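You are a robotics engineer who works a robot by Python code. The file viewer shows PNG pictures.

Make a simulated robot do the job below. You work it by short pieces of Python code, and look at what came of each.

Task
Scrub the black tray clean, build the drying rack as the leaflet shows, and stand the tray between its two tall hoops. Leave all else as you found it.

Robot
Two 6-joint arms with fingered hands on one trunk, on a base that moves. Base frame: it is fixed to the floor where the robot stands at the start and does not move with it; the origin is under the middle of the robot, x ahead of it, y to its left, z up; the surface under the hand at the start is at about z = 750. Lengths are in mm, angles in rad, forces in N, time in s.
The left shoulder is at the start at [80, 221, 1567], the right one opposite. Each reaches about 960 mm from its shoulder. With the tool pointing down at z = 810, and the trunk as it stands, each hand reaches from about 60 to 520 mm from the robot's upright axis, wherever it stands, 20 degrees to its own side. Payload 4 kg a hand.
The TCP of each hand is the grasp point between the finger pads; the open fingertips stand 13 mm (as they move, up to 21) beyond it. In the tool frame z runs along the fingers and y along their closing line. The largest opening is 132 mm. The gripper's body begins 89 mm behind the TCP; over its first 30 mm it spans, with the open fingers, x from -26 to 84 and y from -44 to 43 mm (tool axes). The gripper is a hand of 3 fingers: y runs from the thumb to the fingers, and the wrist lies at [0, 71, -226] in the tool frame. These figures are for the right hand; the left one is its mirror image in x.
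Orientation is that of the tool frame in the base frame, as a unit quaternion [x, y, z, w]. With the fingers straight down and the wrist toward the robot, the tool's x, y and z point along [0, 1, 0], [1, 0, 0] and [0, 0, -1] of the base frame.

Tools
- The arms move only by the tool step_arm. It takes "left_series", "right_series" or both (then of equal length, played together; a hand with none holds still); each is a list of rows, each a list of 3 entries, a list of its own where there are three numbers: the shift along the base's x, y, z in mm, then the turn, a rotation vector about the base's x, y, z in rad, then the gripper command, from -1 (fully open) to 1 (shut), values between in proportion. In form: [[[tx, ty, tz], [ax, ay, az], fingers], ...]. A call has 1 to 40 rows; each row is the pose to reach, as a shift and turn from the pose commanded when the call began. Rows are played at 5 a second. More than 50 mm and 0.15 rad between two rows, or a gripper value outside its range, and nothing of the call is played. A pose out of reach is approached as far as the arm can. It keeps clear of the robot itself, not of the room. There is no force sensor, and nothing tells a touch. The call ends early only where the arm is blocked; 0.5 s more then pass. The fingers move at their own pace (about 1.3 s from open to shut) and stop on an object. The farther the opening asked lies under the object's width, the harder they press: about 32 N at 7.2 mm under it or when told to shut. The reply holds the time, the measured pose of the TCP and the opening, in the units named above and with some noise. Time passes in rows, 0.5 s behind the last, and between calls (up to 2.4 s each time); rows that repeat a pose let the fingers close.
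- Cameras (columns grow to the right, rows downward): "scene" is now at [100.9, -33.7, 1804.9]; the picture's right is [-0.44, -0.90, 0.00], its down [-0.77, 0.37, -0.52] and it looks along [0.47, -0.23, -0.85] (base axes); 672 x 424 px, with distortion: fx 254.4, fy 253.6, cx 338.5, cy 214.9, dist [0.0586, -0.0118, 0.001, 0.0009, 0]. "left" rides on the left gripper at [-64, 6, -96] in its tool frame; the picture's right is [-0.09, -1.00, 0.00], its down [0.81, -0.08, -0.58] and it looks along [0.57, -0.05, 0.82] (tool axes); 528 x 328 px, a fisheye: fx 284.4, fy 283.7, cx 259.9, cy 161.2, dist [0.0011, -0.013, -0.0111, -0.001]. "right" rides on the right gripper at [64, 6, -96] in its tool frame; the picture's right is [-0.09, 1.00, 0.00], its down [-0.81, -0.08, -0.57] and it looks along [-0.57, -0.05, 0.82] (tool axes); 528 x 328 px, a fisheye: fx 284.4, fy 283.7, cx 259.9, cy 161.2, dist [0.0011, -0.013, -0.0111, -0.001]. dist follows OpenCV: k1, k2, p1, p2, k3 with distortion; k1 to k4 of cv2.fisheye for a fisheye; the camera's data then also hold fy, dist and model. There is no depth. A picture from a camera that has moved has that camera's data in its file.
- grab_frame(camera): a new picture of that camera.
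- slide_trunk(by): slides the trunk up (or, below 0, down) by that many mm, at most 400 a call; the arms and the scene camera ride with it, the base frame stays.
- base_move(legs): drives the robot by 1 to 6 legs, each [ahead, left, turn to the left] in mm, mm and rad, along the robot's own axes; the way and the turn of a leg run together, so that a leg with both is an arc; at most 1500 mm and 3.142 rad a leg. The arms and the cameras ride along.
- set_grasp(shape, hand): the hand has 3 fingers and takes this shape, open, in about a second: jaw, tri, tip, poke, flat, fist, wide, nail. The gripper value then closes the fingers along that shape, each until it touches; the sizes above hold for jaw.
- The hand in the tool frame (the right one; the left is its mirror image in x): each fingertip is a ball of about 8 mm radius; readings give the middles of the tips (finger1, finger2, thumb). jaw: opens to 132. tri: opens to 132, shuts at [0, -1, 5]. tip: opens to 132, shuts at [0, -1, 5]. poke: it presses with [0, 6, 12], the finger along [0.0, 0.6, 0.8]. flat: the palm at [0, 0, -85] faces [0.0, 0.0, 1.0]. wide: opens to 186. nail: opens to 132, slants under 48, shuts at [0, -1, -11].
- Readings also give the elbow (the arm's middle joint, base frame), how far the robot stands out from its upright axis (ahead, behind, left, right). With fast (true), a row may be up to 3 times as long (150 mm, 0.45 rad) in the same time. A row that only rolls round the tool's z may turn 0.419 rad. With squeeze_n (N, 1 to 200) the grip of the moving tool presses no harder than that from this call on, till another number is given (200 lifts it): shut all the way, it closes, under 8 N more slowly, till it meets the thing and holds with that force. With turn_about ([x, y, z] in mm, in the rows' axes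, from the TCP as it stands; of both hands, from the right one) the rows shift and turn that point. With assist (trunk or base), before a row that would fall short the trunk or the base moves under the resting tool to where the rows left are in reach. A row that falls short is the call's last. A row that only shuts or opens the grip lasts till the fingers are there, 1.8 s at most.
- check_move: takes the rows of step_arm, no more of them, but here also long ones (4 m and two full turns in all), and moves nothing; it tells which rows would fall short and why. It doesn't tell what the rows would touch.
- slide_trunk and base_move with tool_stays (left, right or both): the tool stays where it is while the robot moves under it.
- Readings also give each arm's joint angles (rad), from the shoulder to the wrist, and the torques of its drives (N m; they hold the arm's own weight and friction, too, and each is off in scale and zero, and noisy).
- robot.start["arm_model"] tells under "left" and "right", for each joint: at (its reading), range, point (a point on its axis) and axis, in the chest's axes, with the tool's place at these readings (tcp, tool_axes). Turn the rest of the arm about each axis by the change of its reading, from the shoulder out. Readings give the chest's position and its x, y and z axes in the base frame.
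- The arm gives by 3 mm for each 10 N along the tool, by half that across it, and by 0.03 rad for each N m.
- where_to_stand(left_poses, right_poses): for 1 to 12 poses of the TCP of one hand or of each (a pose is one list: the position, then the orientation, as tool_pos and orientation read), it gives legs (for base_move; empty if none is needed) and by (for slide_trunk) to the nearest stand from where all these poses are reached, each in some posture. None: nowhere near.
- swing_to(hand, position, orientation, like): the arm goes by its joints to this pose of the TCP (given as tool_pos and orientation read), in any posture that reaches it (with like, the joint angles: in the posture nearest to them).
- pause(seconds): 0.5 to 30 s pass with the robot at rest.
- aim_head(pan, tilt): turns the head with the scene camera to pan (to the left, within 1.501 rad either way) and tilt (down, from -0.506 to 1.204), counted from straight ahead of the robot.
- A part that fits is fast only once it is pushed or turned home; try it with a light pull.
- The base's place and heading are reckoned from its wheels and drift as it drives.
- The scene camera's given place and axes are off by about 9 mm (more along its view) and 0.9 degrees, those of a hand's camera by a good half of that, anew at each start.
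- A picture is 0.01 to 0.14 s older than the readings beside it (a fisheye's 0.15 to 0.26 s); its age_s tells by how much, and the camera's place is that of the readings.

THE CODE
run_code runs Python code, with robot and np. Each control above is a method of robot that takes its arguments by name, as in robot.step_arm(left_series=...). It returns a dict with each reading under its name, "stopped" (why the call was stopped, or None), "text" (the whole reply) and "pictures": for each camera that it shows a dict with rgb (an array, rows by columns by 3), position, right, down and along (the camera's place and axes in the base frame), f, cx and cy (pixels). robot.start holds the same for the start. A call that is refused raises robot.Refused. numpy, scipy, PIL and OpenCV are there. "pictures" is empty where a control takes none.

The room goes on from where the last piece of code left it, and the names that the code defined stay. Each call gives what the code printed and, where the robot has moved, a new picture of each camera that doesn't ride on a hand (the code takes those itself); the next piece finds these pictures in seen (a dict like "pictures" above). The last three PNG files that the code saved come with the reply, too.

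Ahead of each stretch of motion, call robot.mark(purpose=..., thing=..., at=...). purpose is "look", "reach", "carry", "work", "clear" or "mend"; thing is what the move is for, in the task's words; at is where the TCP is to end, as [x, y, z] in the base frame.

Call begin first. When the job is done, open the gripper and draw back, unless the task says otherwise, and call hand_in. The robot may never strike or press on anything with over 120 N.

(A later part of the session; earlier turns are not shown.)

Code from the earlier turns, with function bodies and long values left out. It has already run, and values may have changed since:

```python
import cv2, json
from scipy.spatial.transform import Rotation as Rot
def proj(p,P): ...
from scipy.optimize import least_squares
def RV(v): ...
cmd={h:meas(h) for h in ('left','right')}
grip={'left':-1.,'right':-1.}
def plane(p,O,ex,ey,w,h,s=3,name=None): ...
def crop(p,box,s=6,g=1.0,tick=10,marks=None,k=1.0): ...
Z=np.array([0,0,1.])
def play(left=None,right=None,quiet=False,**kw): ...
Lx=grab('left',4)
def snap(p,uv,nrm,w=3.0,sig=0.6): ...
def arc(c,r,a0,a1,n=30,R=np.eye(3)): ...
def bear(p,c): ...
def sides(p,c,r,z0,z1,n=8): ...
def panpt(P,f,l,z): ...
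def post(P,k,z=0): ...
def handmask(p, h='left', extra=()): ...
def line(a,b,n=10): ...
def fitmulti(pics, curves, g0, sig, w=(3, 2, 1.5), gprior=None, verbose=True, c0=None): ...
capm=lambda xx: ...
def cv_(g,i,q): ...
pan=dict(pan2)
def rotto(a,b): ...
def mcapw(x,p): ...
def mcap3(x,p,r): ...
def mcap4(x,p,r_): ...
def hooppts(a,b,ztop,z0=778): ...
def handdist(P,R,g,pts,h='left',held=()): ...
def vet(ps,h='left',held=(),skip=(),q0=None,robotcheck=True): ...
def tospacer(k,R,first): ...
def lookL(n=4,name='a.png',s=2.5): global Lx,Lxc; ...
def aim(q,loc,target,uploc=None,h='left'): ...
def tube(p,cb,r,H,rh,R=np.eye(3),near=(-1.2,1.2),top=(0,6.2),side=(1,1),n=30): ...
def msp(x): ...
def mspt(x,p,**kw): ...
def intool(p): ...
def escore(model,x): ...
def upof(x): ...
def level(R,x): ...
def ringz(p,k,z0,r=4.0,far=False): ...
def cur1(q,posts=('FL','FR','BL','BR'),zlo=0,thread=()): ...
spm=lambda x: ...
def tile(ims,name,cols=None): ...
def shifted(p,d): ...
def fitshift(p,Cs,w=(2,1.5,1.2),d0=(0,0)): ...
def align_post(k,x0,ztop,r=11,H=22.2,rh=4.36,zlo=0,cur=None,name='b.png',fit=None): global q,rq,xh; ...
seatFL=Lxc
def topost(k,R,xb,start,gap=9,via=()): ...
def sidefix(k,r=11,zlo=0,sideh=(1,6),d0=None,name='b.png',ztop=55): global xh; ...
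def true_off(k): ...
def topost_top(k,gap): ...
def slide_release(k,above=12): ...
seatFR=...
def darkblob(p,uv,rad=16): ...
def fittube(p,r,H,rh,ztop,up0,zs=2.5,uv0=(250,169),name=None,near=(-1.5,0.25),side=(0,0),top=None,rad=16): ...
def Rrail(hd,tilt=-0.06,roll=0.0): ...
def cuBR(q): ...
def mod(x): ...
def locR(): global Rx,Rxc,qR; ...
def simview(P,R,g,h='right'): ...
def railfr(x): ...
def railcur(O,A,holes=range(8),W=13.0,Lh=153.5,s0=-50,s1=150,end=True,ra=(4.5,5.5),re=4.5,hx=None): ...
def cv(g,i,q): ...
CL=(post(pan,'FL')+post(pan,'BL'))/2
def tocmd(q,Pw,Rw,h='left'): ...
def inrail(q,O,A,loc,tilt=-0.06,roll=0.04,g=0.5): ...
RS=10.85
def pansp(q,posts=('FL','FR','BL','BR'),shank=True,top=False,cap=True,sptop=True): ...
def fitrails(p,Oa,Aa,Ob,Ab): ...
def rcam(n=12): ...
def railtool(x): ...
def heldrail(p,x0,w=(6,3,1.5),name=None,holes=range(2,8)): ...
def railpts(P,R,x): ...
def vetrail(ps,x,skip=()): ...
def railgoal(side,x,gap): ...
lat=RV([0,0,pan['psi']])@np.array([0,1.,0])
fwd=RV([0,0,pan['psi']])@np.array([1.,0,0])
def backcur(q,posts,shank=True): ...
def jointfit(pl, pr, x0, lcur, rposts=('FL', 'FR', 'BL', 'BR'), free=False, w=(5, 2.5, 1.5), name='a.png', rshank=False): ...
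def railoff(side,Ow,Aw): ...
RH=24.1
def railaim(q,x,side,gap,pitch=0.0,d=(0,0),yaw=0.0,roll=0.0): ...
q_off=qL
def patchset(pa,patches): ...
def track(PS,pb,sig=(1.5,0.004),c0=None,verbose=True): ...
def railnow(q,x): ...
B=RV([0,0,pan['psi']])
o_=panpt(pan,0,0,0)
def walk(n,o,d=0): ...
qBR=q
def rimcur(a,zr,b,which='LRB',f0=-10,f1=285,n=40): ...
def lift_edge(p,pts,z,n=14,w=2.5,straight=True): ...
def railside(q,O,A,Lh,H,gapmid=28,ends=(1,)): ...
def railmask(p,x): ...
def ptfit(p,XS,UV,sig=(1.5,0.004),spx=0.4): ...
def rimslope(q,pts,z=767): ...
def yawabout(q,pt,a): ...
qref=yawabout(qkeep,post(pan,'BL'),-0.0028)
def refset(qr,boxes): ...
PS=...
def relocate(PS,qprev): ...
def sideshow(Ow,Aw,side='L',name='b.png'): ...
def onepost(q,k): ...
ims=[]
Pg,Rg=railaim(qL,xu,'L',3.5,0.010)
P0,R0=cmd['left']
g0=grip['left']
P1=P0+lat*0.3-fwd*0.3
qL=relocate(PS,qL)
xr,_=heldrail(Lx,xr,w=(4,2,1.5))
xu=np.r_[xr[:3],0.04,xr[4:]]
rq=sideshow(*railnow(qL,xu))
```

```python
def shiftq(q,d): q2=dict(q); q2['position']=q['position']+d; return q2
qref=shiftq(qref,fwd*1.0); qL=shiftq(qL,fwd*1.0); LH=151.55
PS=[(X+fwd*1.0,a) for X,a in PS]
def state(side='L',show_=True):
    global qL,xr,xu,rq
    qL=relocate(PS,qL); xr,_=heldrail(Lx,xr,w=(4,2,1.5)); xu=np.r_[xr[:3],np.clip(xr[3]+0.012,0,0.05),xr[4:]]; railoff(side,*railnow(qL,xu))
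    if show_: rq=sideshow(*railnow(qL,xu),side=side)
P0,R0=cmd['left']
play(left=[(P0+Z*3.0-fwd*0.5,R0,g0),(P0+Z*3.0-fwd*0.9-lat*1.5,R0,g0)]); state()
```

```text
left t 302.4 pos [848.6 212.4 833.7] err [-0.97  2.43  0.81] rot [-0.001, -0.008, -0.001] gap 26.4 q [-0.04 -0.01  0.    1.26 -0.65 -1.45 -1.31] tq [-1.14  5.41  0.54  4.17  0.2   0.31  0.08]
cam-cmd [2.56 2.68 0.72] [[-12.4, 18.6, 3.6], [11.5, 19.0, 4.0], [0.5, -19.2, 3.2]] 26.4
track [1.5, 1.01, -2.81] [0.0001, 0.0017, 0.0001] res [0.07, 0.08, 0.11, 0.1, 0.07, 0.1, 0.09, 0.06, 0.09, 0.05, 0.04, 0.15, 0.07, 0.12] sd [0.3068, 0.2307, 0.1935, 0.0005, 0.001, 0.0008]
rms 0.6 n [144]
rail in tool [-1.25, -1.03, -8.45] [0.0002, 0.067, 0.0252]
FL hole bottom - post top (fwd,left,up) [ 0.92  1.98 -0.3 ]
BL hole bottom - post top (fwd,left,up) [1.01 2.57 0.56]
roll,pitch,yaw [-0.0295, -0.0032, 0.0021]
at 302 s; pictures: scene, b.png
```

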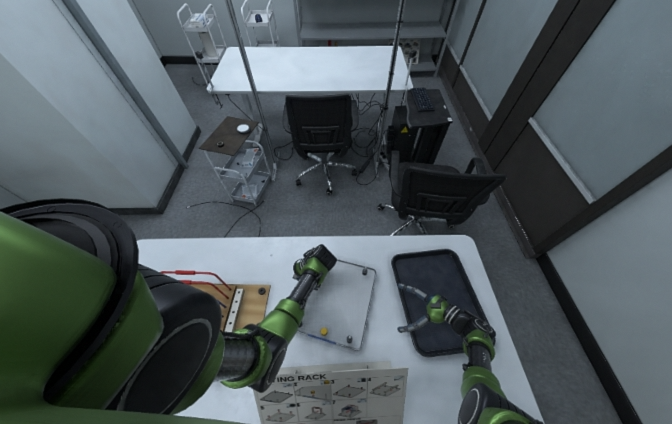

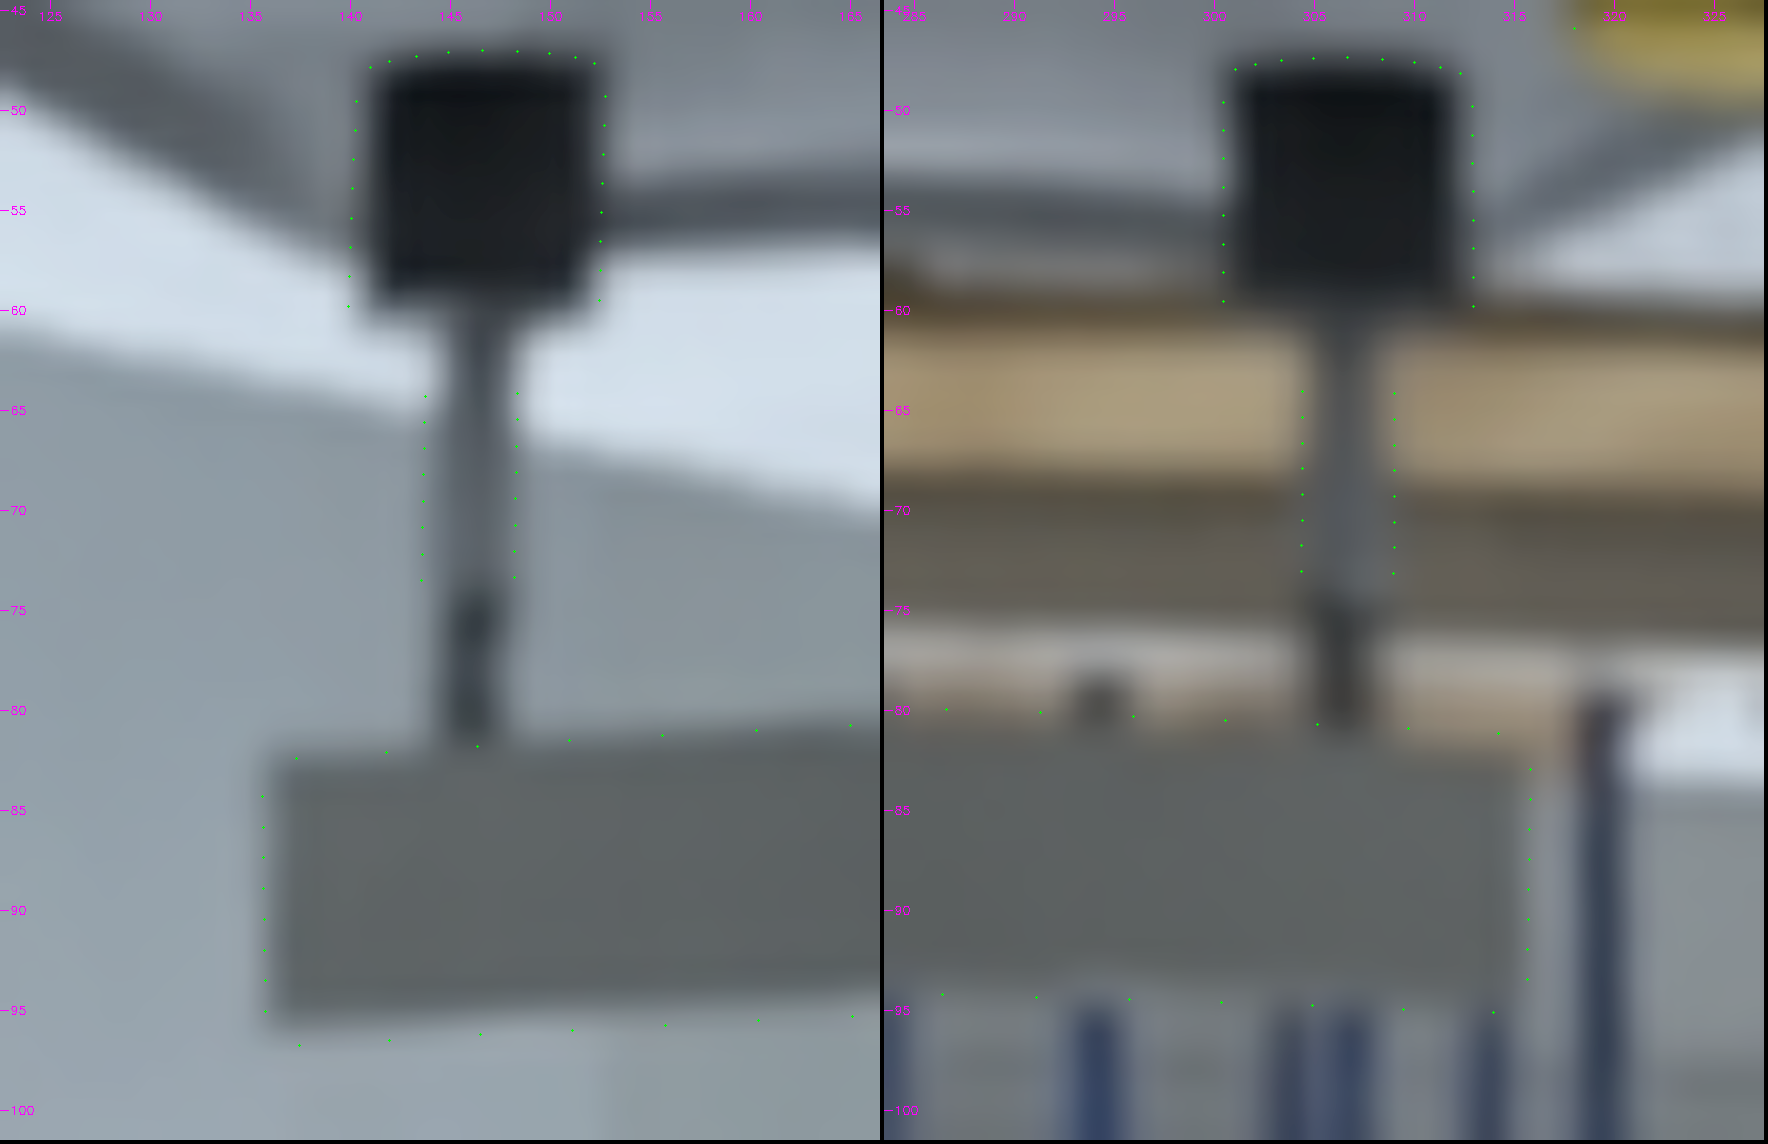

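```python
def heldrail(p,x0,w=(3,1.5,1.3),name=None,holes=range(2,8)):
    pt=intool(p); x=np.array(x0,float); H,W=p['rgb'].shape[:2]
    cv=lambda x:railcur(*railtool(x),holes=holes,W=12.95,end=False,ra=(4.2,5.25),re=4.2,s0=-58,s1=145)
    for ww in w:
        UV=[];N=[]
        for C in cv(x):
            uv=proj(pt,C); t=np.gradient(uv,axis=0); t/=np.linalg.norm(t,axis=1)[:,None]+1e-9; UV.append(uv); N.append(np.c_[t[:,1],-t[:,0]])
        uv=np.vstack(UV); n=np.vstack(N); ok=(uv[:,0]>2)&(uv[:,0]<W-3)&(uv[:,1]>1.5)&(uv[:,1]<H-2.5)
        e,g=snap(p,uv[ok],n[ok],ww); g=np.clip((g-1)/5,0,1)
        s=least_squares(lambda x:((proj(pt,np.vstack(cv(x))[ok])-e)*n[ok]).sum(1)*g/0.3,x,loss='soft_l1',x_scale=[1,1,1,.03,.01,.01]); x=s.x
    print('rail in tool',np.round(x[:3],2).tolist(),np.round(x[3:],4).tolist(),'rms',round(float(np.sqrt(np.mean(s.fun**2))*.3),2)); return x,proj(pt,np.vstack(cv(x))[ok])
heldrail(qref,[-1,-.4,-8,.03,.05,.023]); heldrail(q_off,[-1,-.4,-8,.03,.05,.023]); xr,_=heldrail(Lx,xr)
def state(side='L',show_=True):
    global qL,xr,xu,rq
    qL=relocate(PS,qL); xr,_=heldrail(Lx,xr,w=(4,2,1.3)); xu=xr.copy(); xu[3]-=0.008; railoff(side,*railnow(qL,xu))
    if show_: rq=sideshow(*railnow(qL,xu),side=side)
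P0,R0=cmd['left']; R1=RV(lat*0.012)@R0
robot.mark(purpose='mend',thing='first white rail onto left posts',at=[float(v) for v in P0-Z*34])
play(left=[(P0+Z*5.0+lat*0.8,R1,g0)]); state()
```

```text
rail in tool [-0.96, -0.41, -7.92] [0.0219, 0.0499, 0.0241] rms 0.25
rail in tool [-0.95, -0.43, -7.96] [0.0247, 0.0485, 0.0239] rms 0.23
rail in tool [-1.26, -1.03, -8.48] [0.0032, 0.0668, 0.0252] rms 0.29
left t 303.3 pos [850.2 212.7 836.9] err [ 0.48  1.95 -0.99] rot [-0.008, -0.004, -0.004] gap 26.3 q [-0.04 -0.01  0.    1.27 -0.65 -1.47 -1.33] tq [ 0.17  6.03  0.56  5.06 -0.68 -0.28 -0.11]
cam-cmd [ 1.13  1.87 -2.21] [[-12.4, 18.6, 3.6], [11.5, 19.0, 4.0], [0.5, -19.2, 3.2]] 26.3
track [0.41, -1.54, -1.81] [-0.0034, 0.0046, -0.0005] res [0.06, 0.07, 0.07, 0.06, 0.07, 0.07, 0.07, 0.06, 0.09, 0.04, 0.06, 0.14, 0.04, 0.07] sd [0.3184, 0.231, 0.1949, 0.0006, 0.0011, 0.0008]
rail in tool [-1.05, -0.84, -7.83] [0.0144, 0.0624, 0.0254] rms 0.25
FL hole bottom - post top (fwd,left,up) [1.07 0.59 4.86]
BL hole bottom - post top (fwd,left,up) [1.12 0.98 0.13]
roll,pitch,yaw [-0.0396, 0.0172, 0.0018]
at 303 s; pictures: scene, b.png
```

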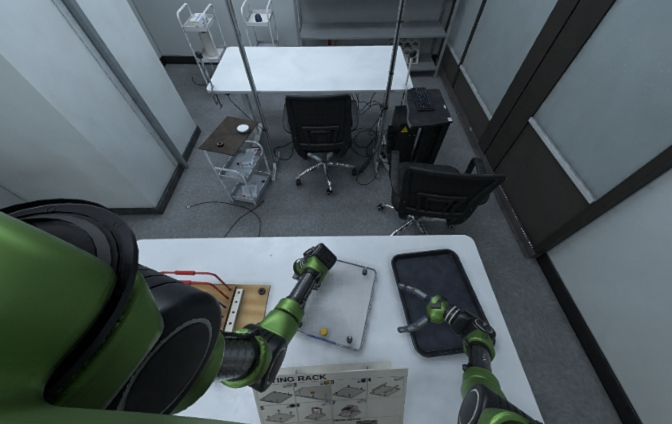

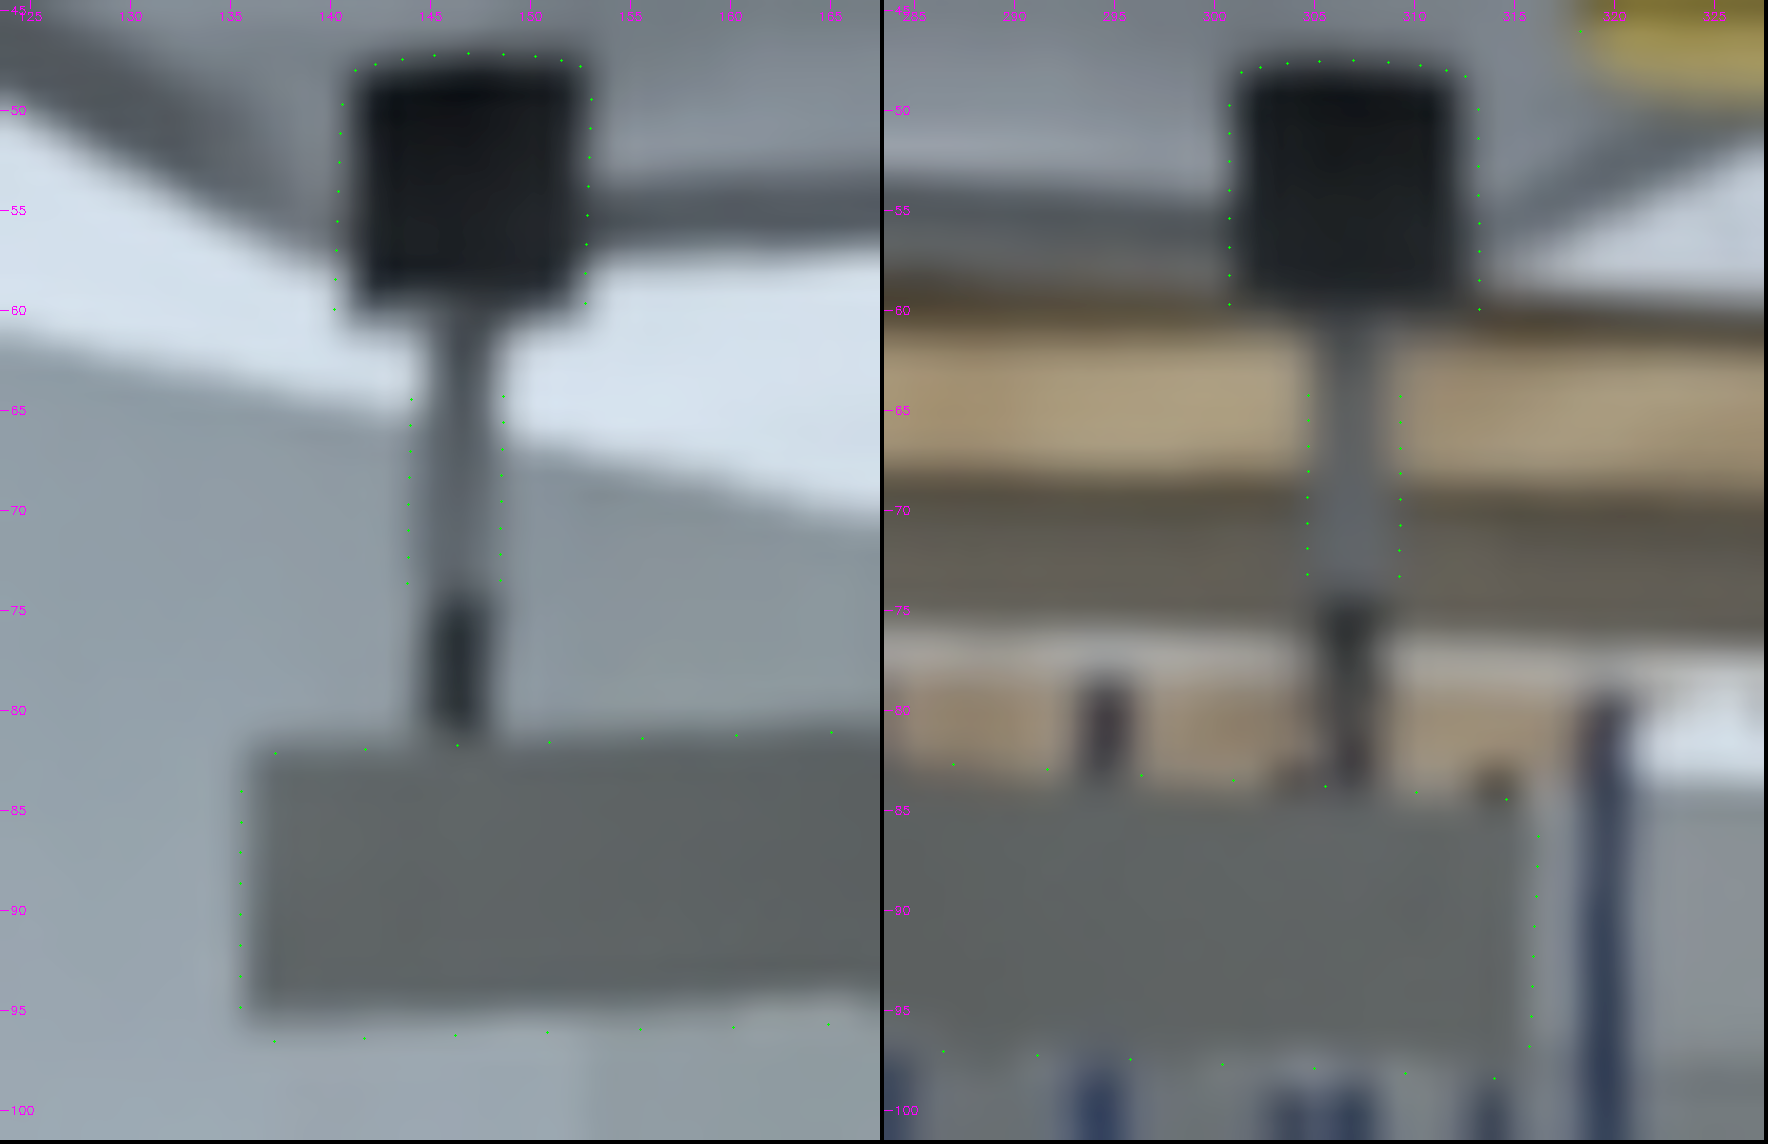

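```python
def state(side='L',show_=True):
    global qL,xr,xu,rq
    qL=relocate(PS,qL); xr,_=heldrail(Lx,xr,w=(4,2,1.3)); xu=xr.copy(); railoff(side,*railnow(qL,xu))
    if show_: rq=sideshow(*railnow(qL,xu),side=side)
xu=xr.copy(); xu[4]=0.060
Pg,Rg=railaim(qL,xu,'L',4.5,0.008)
print('step',B.T@(Pg-cmd['left'][0]),B.T@Rot.from_matrix(Rg@cmd['left'][1].T).as_rotvec()*1000)
P0,R0=cmd['left']
play(left=[(P0+Z*2.5,R0,g0),(Pg,Rg,g0)]); state()
```

```text
step [-1.23 -1.49  2.  ] [ 31.61 -11.7   -1.52]
left t 304.2 pos [847.7 211.6 836.7] err [-0.54  2.08 -3.19] rot [-0.002, -0.003, -0.001] gap 26.3 q [-0.06 -0.02  0.    1.28 -0.68 -1.49 -1.3 ] tq [-0.45  6.79  0.58  4.83 -0.74 -0.21 -0.06]
cam-cmd [ 1.68  2.32 -1.15] [[-12.4, 18.6, 3.6], [11.5, 19.0, 4.0], [0.5, -19.2, 3.2]] 26.3
track [0.1, 1.03, 0.5] [-0.0031, 0.0052, 0.0029] res [0.08, 0.06, 0.1, 0.06, 0.07, 0.08, 0.08, 0.04, 0.07, 0.05, 0.05, 0.1, 0.04, 0.07] sd [0.3182, 0.2386, 0.1948, 0.0006, 0.0011, 0.0008]
rail in tool [-0.97, -0.84, -7.81] [0.0108, 0.0554, 0.0238] rms 0.28
FL hole bottom - post top (fwd,left,up) [-0.67  0.02  7.03]
BL hole bottom - post top (fwd,left,up) [-0.62  1.28  2.35]
roll,pitch,yaw [-0.0077, 0.017, 0.0046]
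at 304 s; pictures: scene, b.png
```

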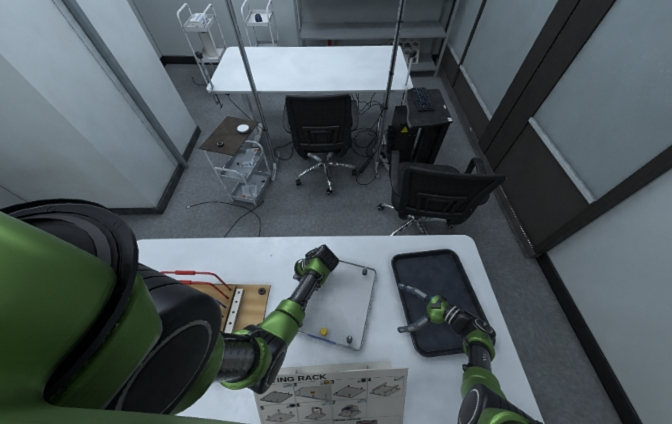

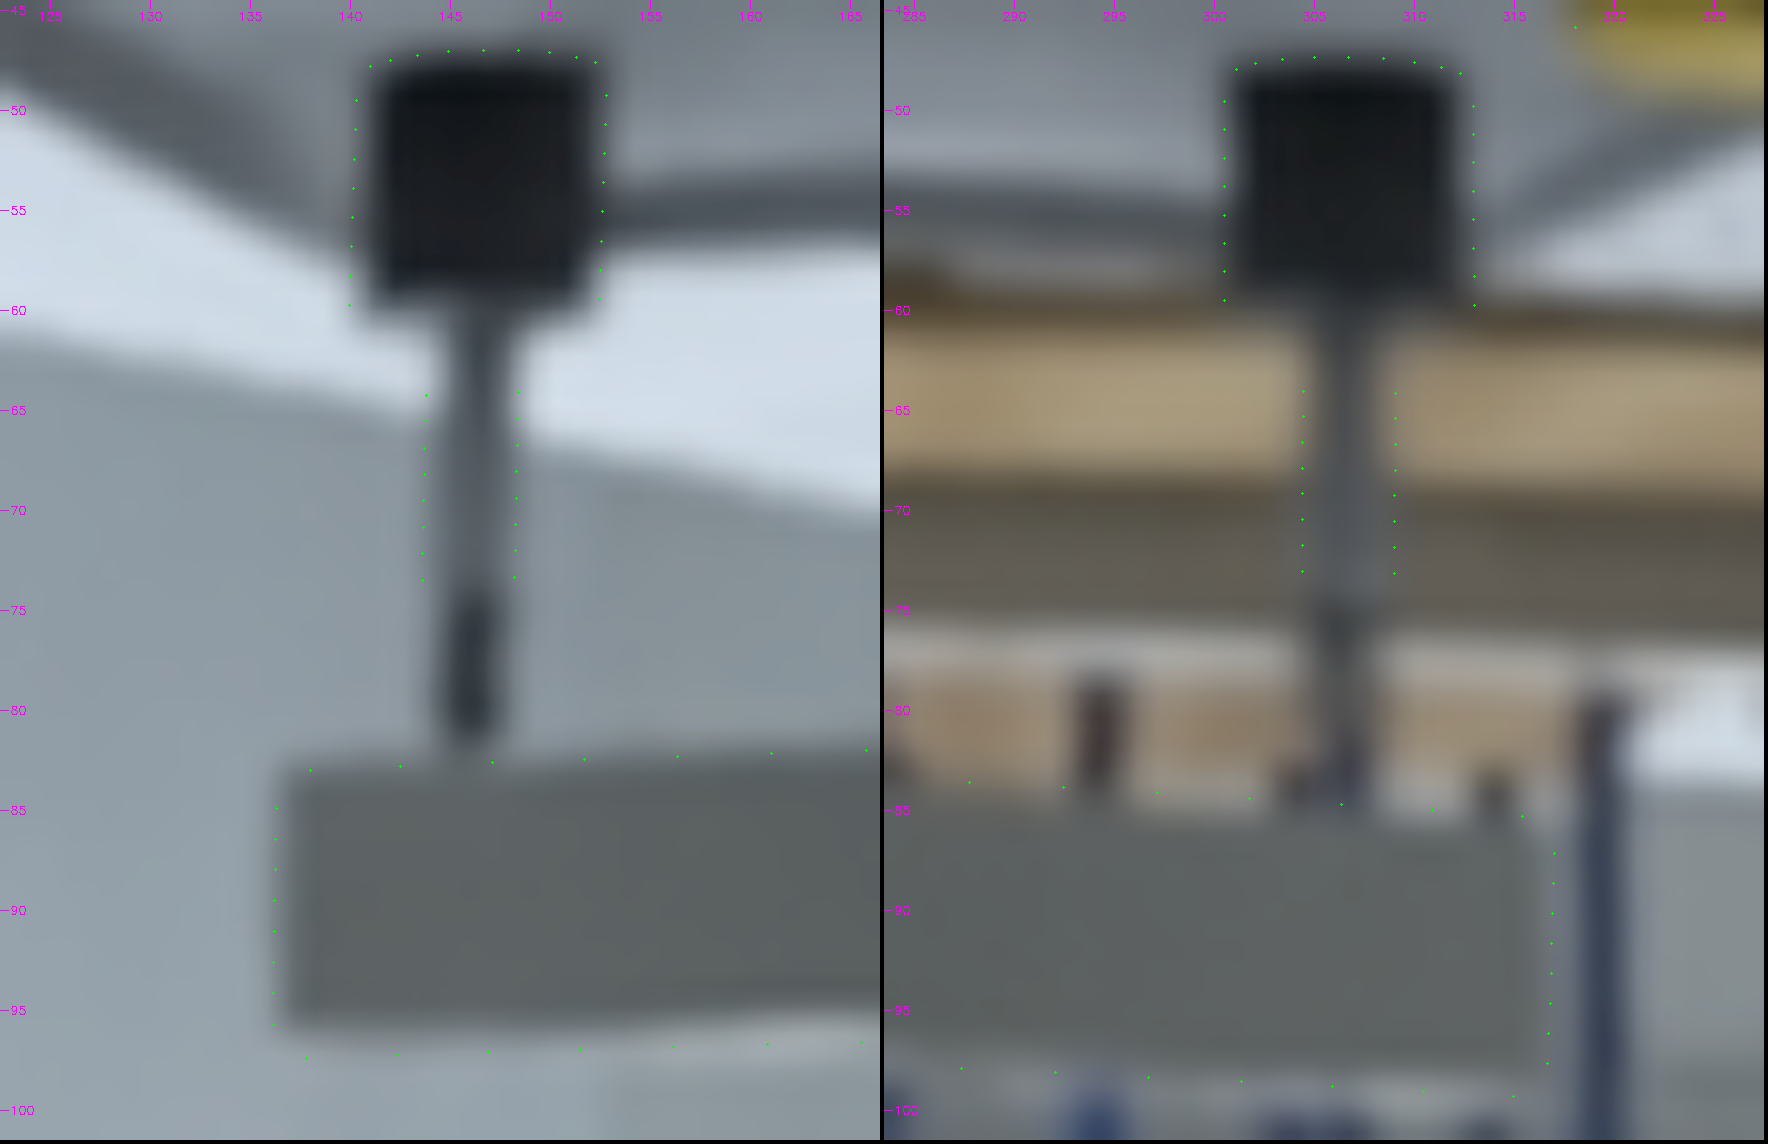

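```python
P0,R0=cmd['left']; R1=RV(Z*-0.003)@R0; P1=P0-lat*0.6+fwd*0.55
play(left=[(P1-Z*1.0,R1,g0)]); state(show_=False)
def rimnow(q,s=1): rimslope(q,[(u,v) for u,v in proj(q,[panpt(pan,f,147.5*s,8.5) for f in (85,105,125,150,225,260)])])
rimnow(qL)
```

```text
left t 304.9 pos [847.4 209.8 836.2] err [-1.26  0.97 -2.69] rot [-0.001, -0.005, 0.002] gap 26.3 q [-0.07 -0.02  0.    1.27 -0.68 -1.48 -1.29] tq [-0.49  6.69  0.57  4.8  -0.68 -0.15 -0.06]
cam-cmd [ 0.39  2.15 -2.64] [[-12.4, 18.6, 3.6], [11.5, 19.0, 4.0], [0.5, -19.2, 3.2]] 26.3
track [-1.24, -0.64, -0.09] [0.0087, -0.0068, 0.002] res [0.08, 0.06, 0.11, 0.07, 0.07, 0.08, 0.09, 0.04, 0.06, 0.05, 0.05, 0.14, 0.04, 0.07] sd [0.3199, 0.2394, 0.1965, 0.0006, 0.0011, 0.0008]
rail in tool [-1.0, -0.84, -7.87] [0.017, 0.0547, 0.0236] rms 0.29
FL hole bottom - post top (fwd,left,up) [-0.72  0.04  5.76]
BL hole bottom - post top (fwd,left,up) [-0.66  1.05  2.24]
roll,pitch,yaw [0.0084, 0.0128, 0.0036]
  rim [147.65 147.72 147.73 147.81 147.97 148.02] slope 0.0021
at 305 s; pictures: scene
```

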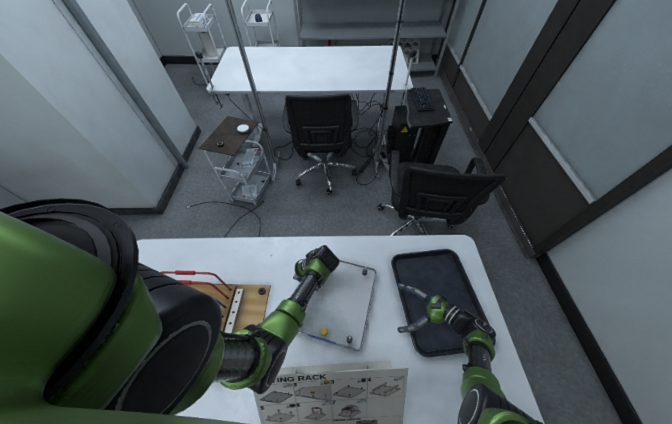

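```python
P0,R0=cmd['left']; P1=P0-lat*0.3+fwd*0.55
robot.mark(purpose='work',thing='first white rail onto left posts',at=[float(v) for v in P1-Z*40])
play(left=[(P1-Z*d,R0,g0) for d in (1.0,2.2,3.5,5.0)]); state(); rimnow(qL)
```

```text
left t 306.0 pos [848.6 208.  832.5] err [-0.54 -0.43 -1.39] rot [-0.001, -0.005, 0.002] gap 26.3 q [-0.07 -0.01  0.    1.25 -0.68 -1.47 -1.28] tq [-0.22  6.76  0.66  4.78 -0.68 -0.15 -0.04]
cam-cmd [ 1.79  1.68 -1.78] [[-12.4, 18.6, 3.6], [11.5, 19.0, 4.0], [0.5, -19.2, 3.2]] 26.3
track [-0.31, -0.26, 0.43] [-0.0004, -0.0014, -0.0007] res [0.08, 0.08, 0.12, 0.33, 0.06, 0.06, 0.07, 0.07, 0.09, 0.08, 0.06, 0.16, 0.14, 0.07] sd [0.2956, 0.2334, 0.1919, 0.0005, 0.001, 0.0007]
rail in tool [-1.0, -0.83, -7.85] [0.0157, 0.0548, 0.024] rms 0.27
FL hole bottom - post top (fwd,left,up) [-0.25 -0.52  1.04]
BL hole bottom - post top (fwd,left,up) [-0.18  0.2  -2.05]
roll,pitch,yaw [0.0069, 0.0113, 0.0026]
  rim [147.65 147.72 147.79 147.87 147.88 147.92] slope 0.0014
at 306 s; pictures: scene, b.png
```

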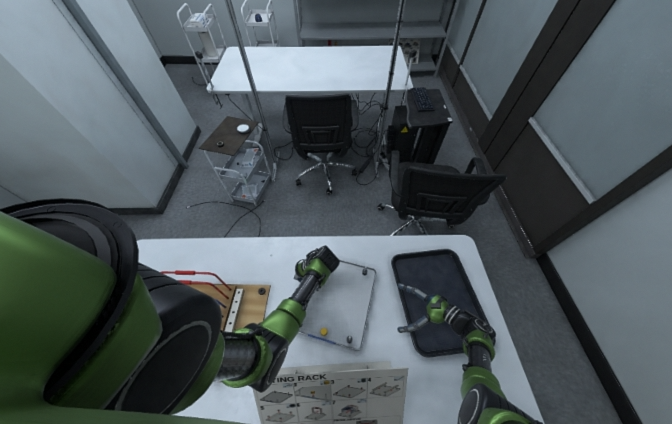

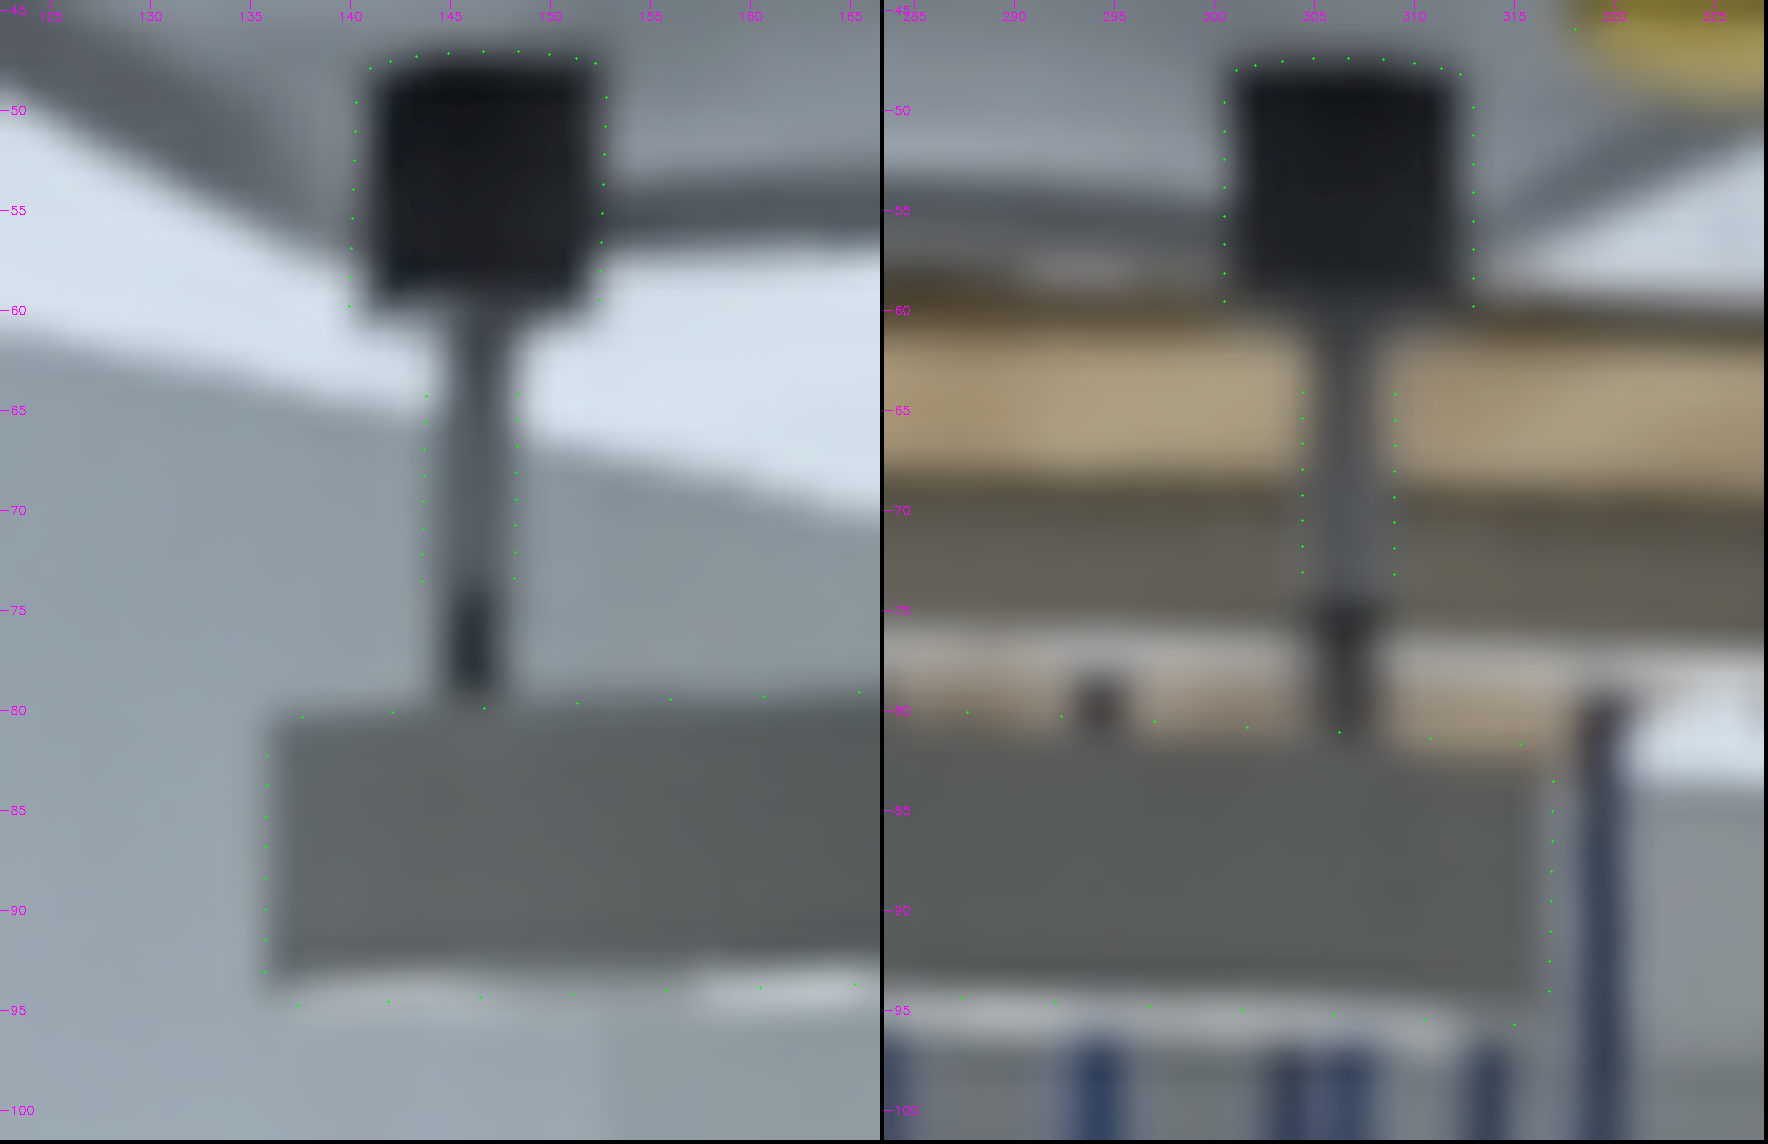

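```python
P0,R0=cmd['left']; P1=P0+lat*0.35+fwd*0.15
play(left=[(P1-Z*d,R0,g0) for d in (1.0,2.2,3.8,6.0)]); state(); rimnow(qL)
```

```text
left t 307.0 pos [848.7 209.9 827.3] err [-0.66  1.16 -0.59] rot [-0.001, -0.005, 0.002] gap 26.3 q [-0.07 -0.    0.    1.23 -0.68 -1.46 -1.27] tq [-0.42  6.72  0.63  4.72 -0.7  -0.16 -0.05]
cam-cmd [ 0.27  1.78 -1.7 ] [[-12.4, 18.6, 3.6], [11.5, 19.0, 4.0], [0.5, -19.2, 3.2]] 26.3
track [-1.27, 0.42, 1.19] [-0.0001, -0.0018, -0.0023] res [0.07, 0.09, 0.11, 0.74, 0.1, 0.09, 0.1, 0.1, 0.1, 0.19, 0.07, 0.16, 0.22, 0.1] sd [0.2598, 0.2237, 0.1839, 0.0005, 0.0009, 0.0007]
rail in tool [-0.99, -0.82, -7.85] [0.0177, 0.0543, 0.0243] rms 0.28
FL hole bottom - post top (fwd,left,up) [-1.23  0.3  -3.85]
BL hole bottom - post top (fwd,left,up) [-1.15  0.31 -6.57]
roll,pitch,yaw [0.0092, 0.0099, -0.0]
  rim [147.76 147.77 147.78 147.87 147.88 147.83] slope 0.0005
at 307 s; pictures: scene, b.png
```

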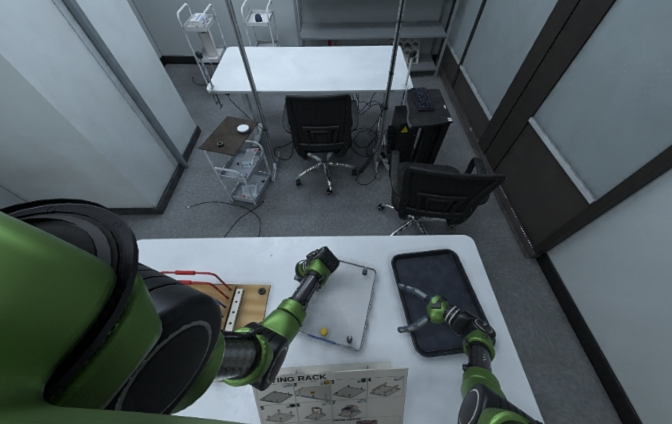

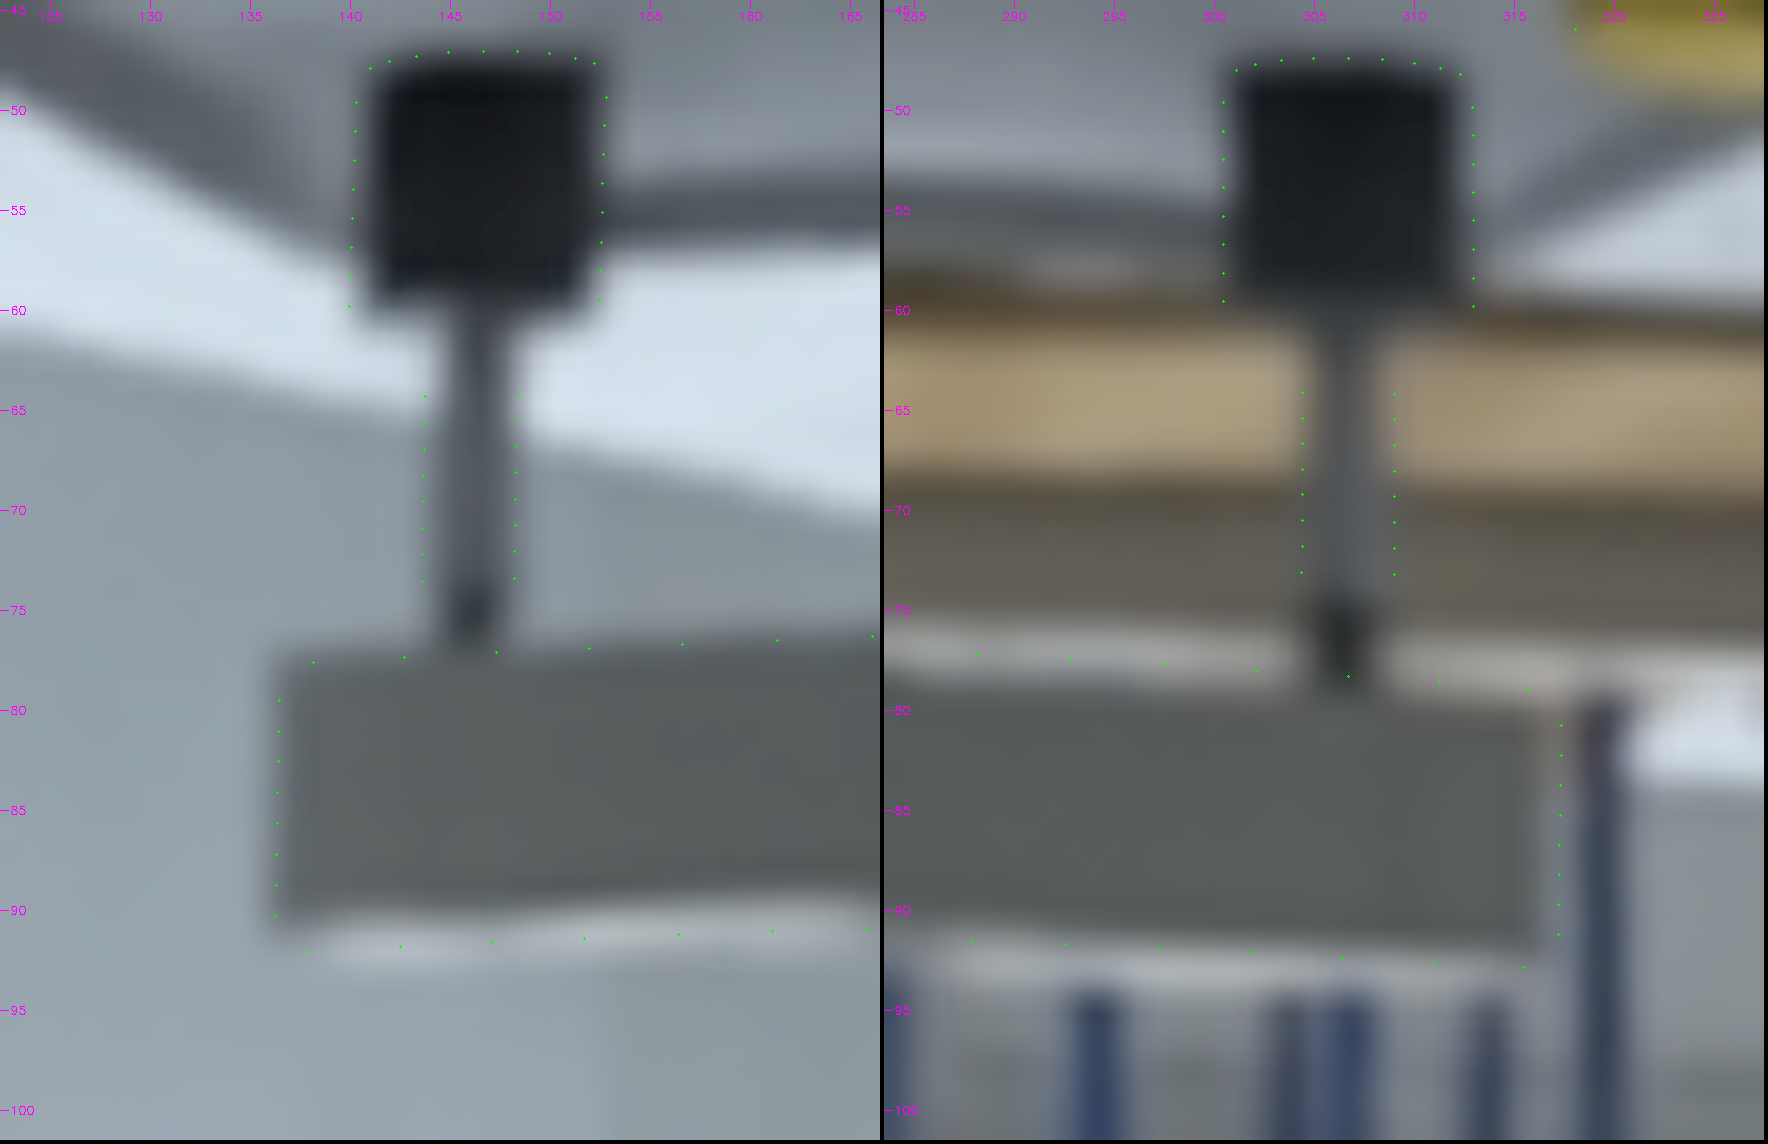

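```python
PS=[p for i,p in enumerate(PS) if i not in (3,)]
P0,R0=cmd['left']; P1=P0+fwd*0.35-lat*0.1; R1=RV(lat*-0.004)@R0
play(left=[(P1-Z*d,R1,g0) for d in (2.5,5,7,9,11,13)]); state()
```

```text
left t 308.6 pos [850.3 211.5 813.1] err [ 0.62  2.92 -1.79] rot [0.0, -0.001, 0.004] gap 26.3 q [-0.07  0.02  0.    1.16 -0.68 -1.42 -1.24] tq [-0.35  7.41  0.6   4.81 -0.78 -0.01  0.  ]
cam-cmd [ 0.78  2.38 -1.55] [[-12.4, 18.6, 3.6], [11.5, 19.0, 4.0], [0.5, -19.2, 3.2]] 26.3
track [2.27, -0.42, 0.47] [0.0008, 0.008, 0.0016] res [0.11, 0.16, 0.19, 0.14, 0.13, 0.09, 0.13, 0.09, 0.11, 0.25, 0.23, 0.35, 0.59] sd [0.2858, 0.2282, 0.2144, 0.0005, 0.001, 0.0008]
rail in tool [-1.06, -0.8, -7.85] [0.0192, 0.0577, 0.0242] rms 0.27
FL hole bottom - post top (fwd,left,up) [  0.62   0.02 -16.76]
BL hole bottom - post top (fwd,left,up) [  0.69   0.48 -19.67]
roll,pitch,yaw [0.01, 0.0106, 0.0016]
at 309 s; pictures: scene, b.png
```

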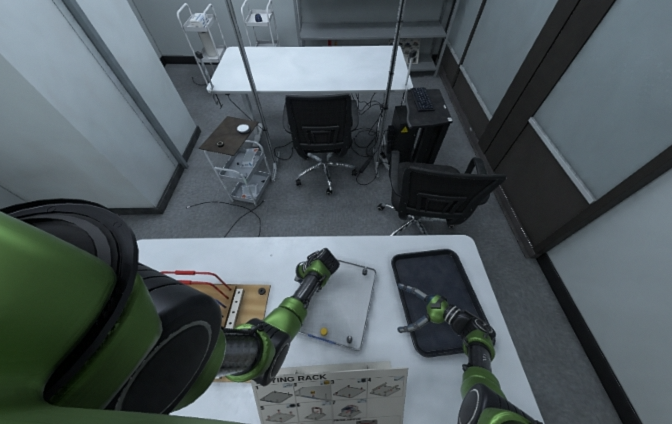

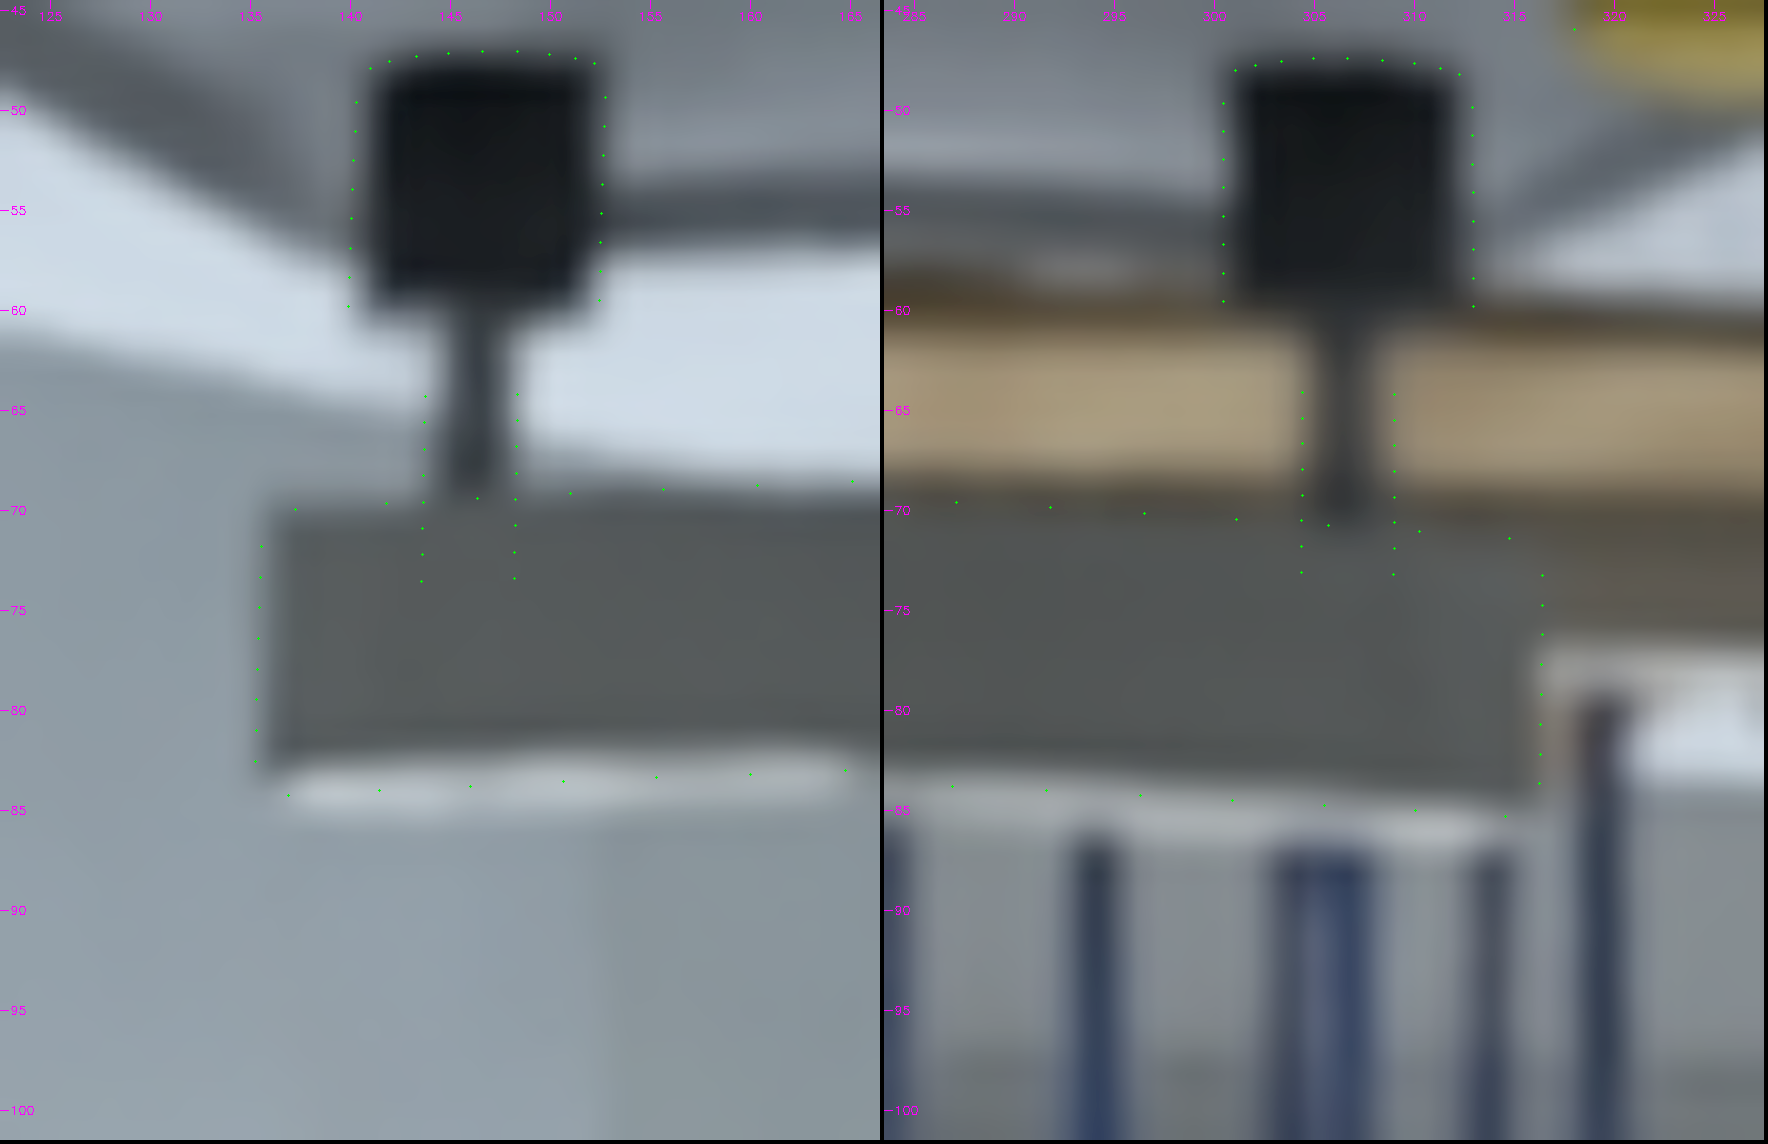

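```python
P0,R0=cmd['left']; R1=RV(lat*-0.008)@R0
play(left=[(P0-Z*d,R1,g0) for d in (4,9,14,18,21)])
lookL(8); xr,_=heldrail(Lx,xr,w=(4,2,1.3))
Bq=RV([0,0,pan['psi']]); OL=CL+Z*(22+RH); rq=sideshow(OL,Bq)
```

```text
left t 309.9 pos [848.5 211.2 796.1] err [-1.18  2.62  2.21] rot [-0.005, -0.005, 0.004] gap 26.5 q [-0.06  0.05  0.    1.06 -0.69 -1.36 -1.2 ] tq [-0.72  5.75  0.63  2.89  0.05  0.46  0.09]
cam-cmd [0.63 2.12 1.93] [[-12.4, 18.6, 3.6], [11.5, 19.0, 4.0], [0.5, -19.2, 3.2]] 26.5
rail in tool [-1.22, -0.77, -8.36] [0.0166, 0.0609, 0.0249] rms 0.22
at 310 s; pictures: scene, a.png, b.png
```

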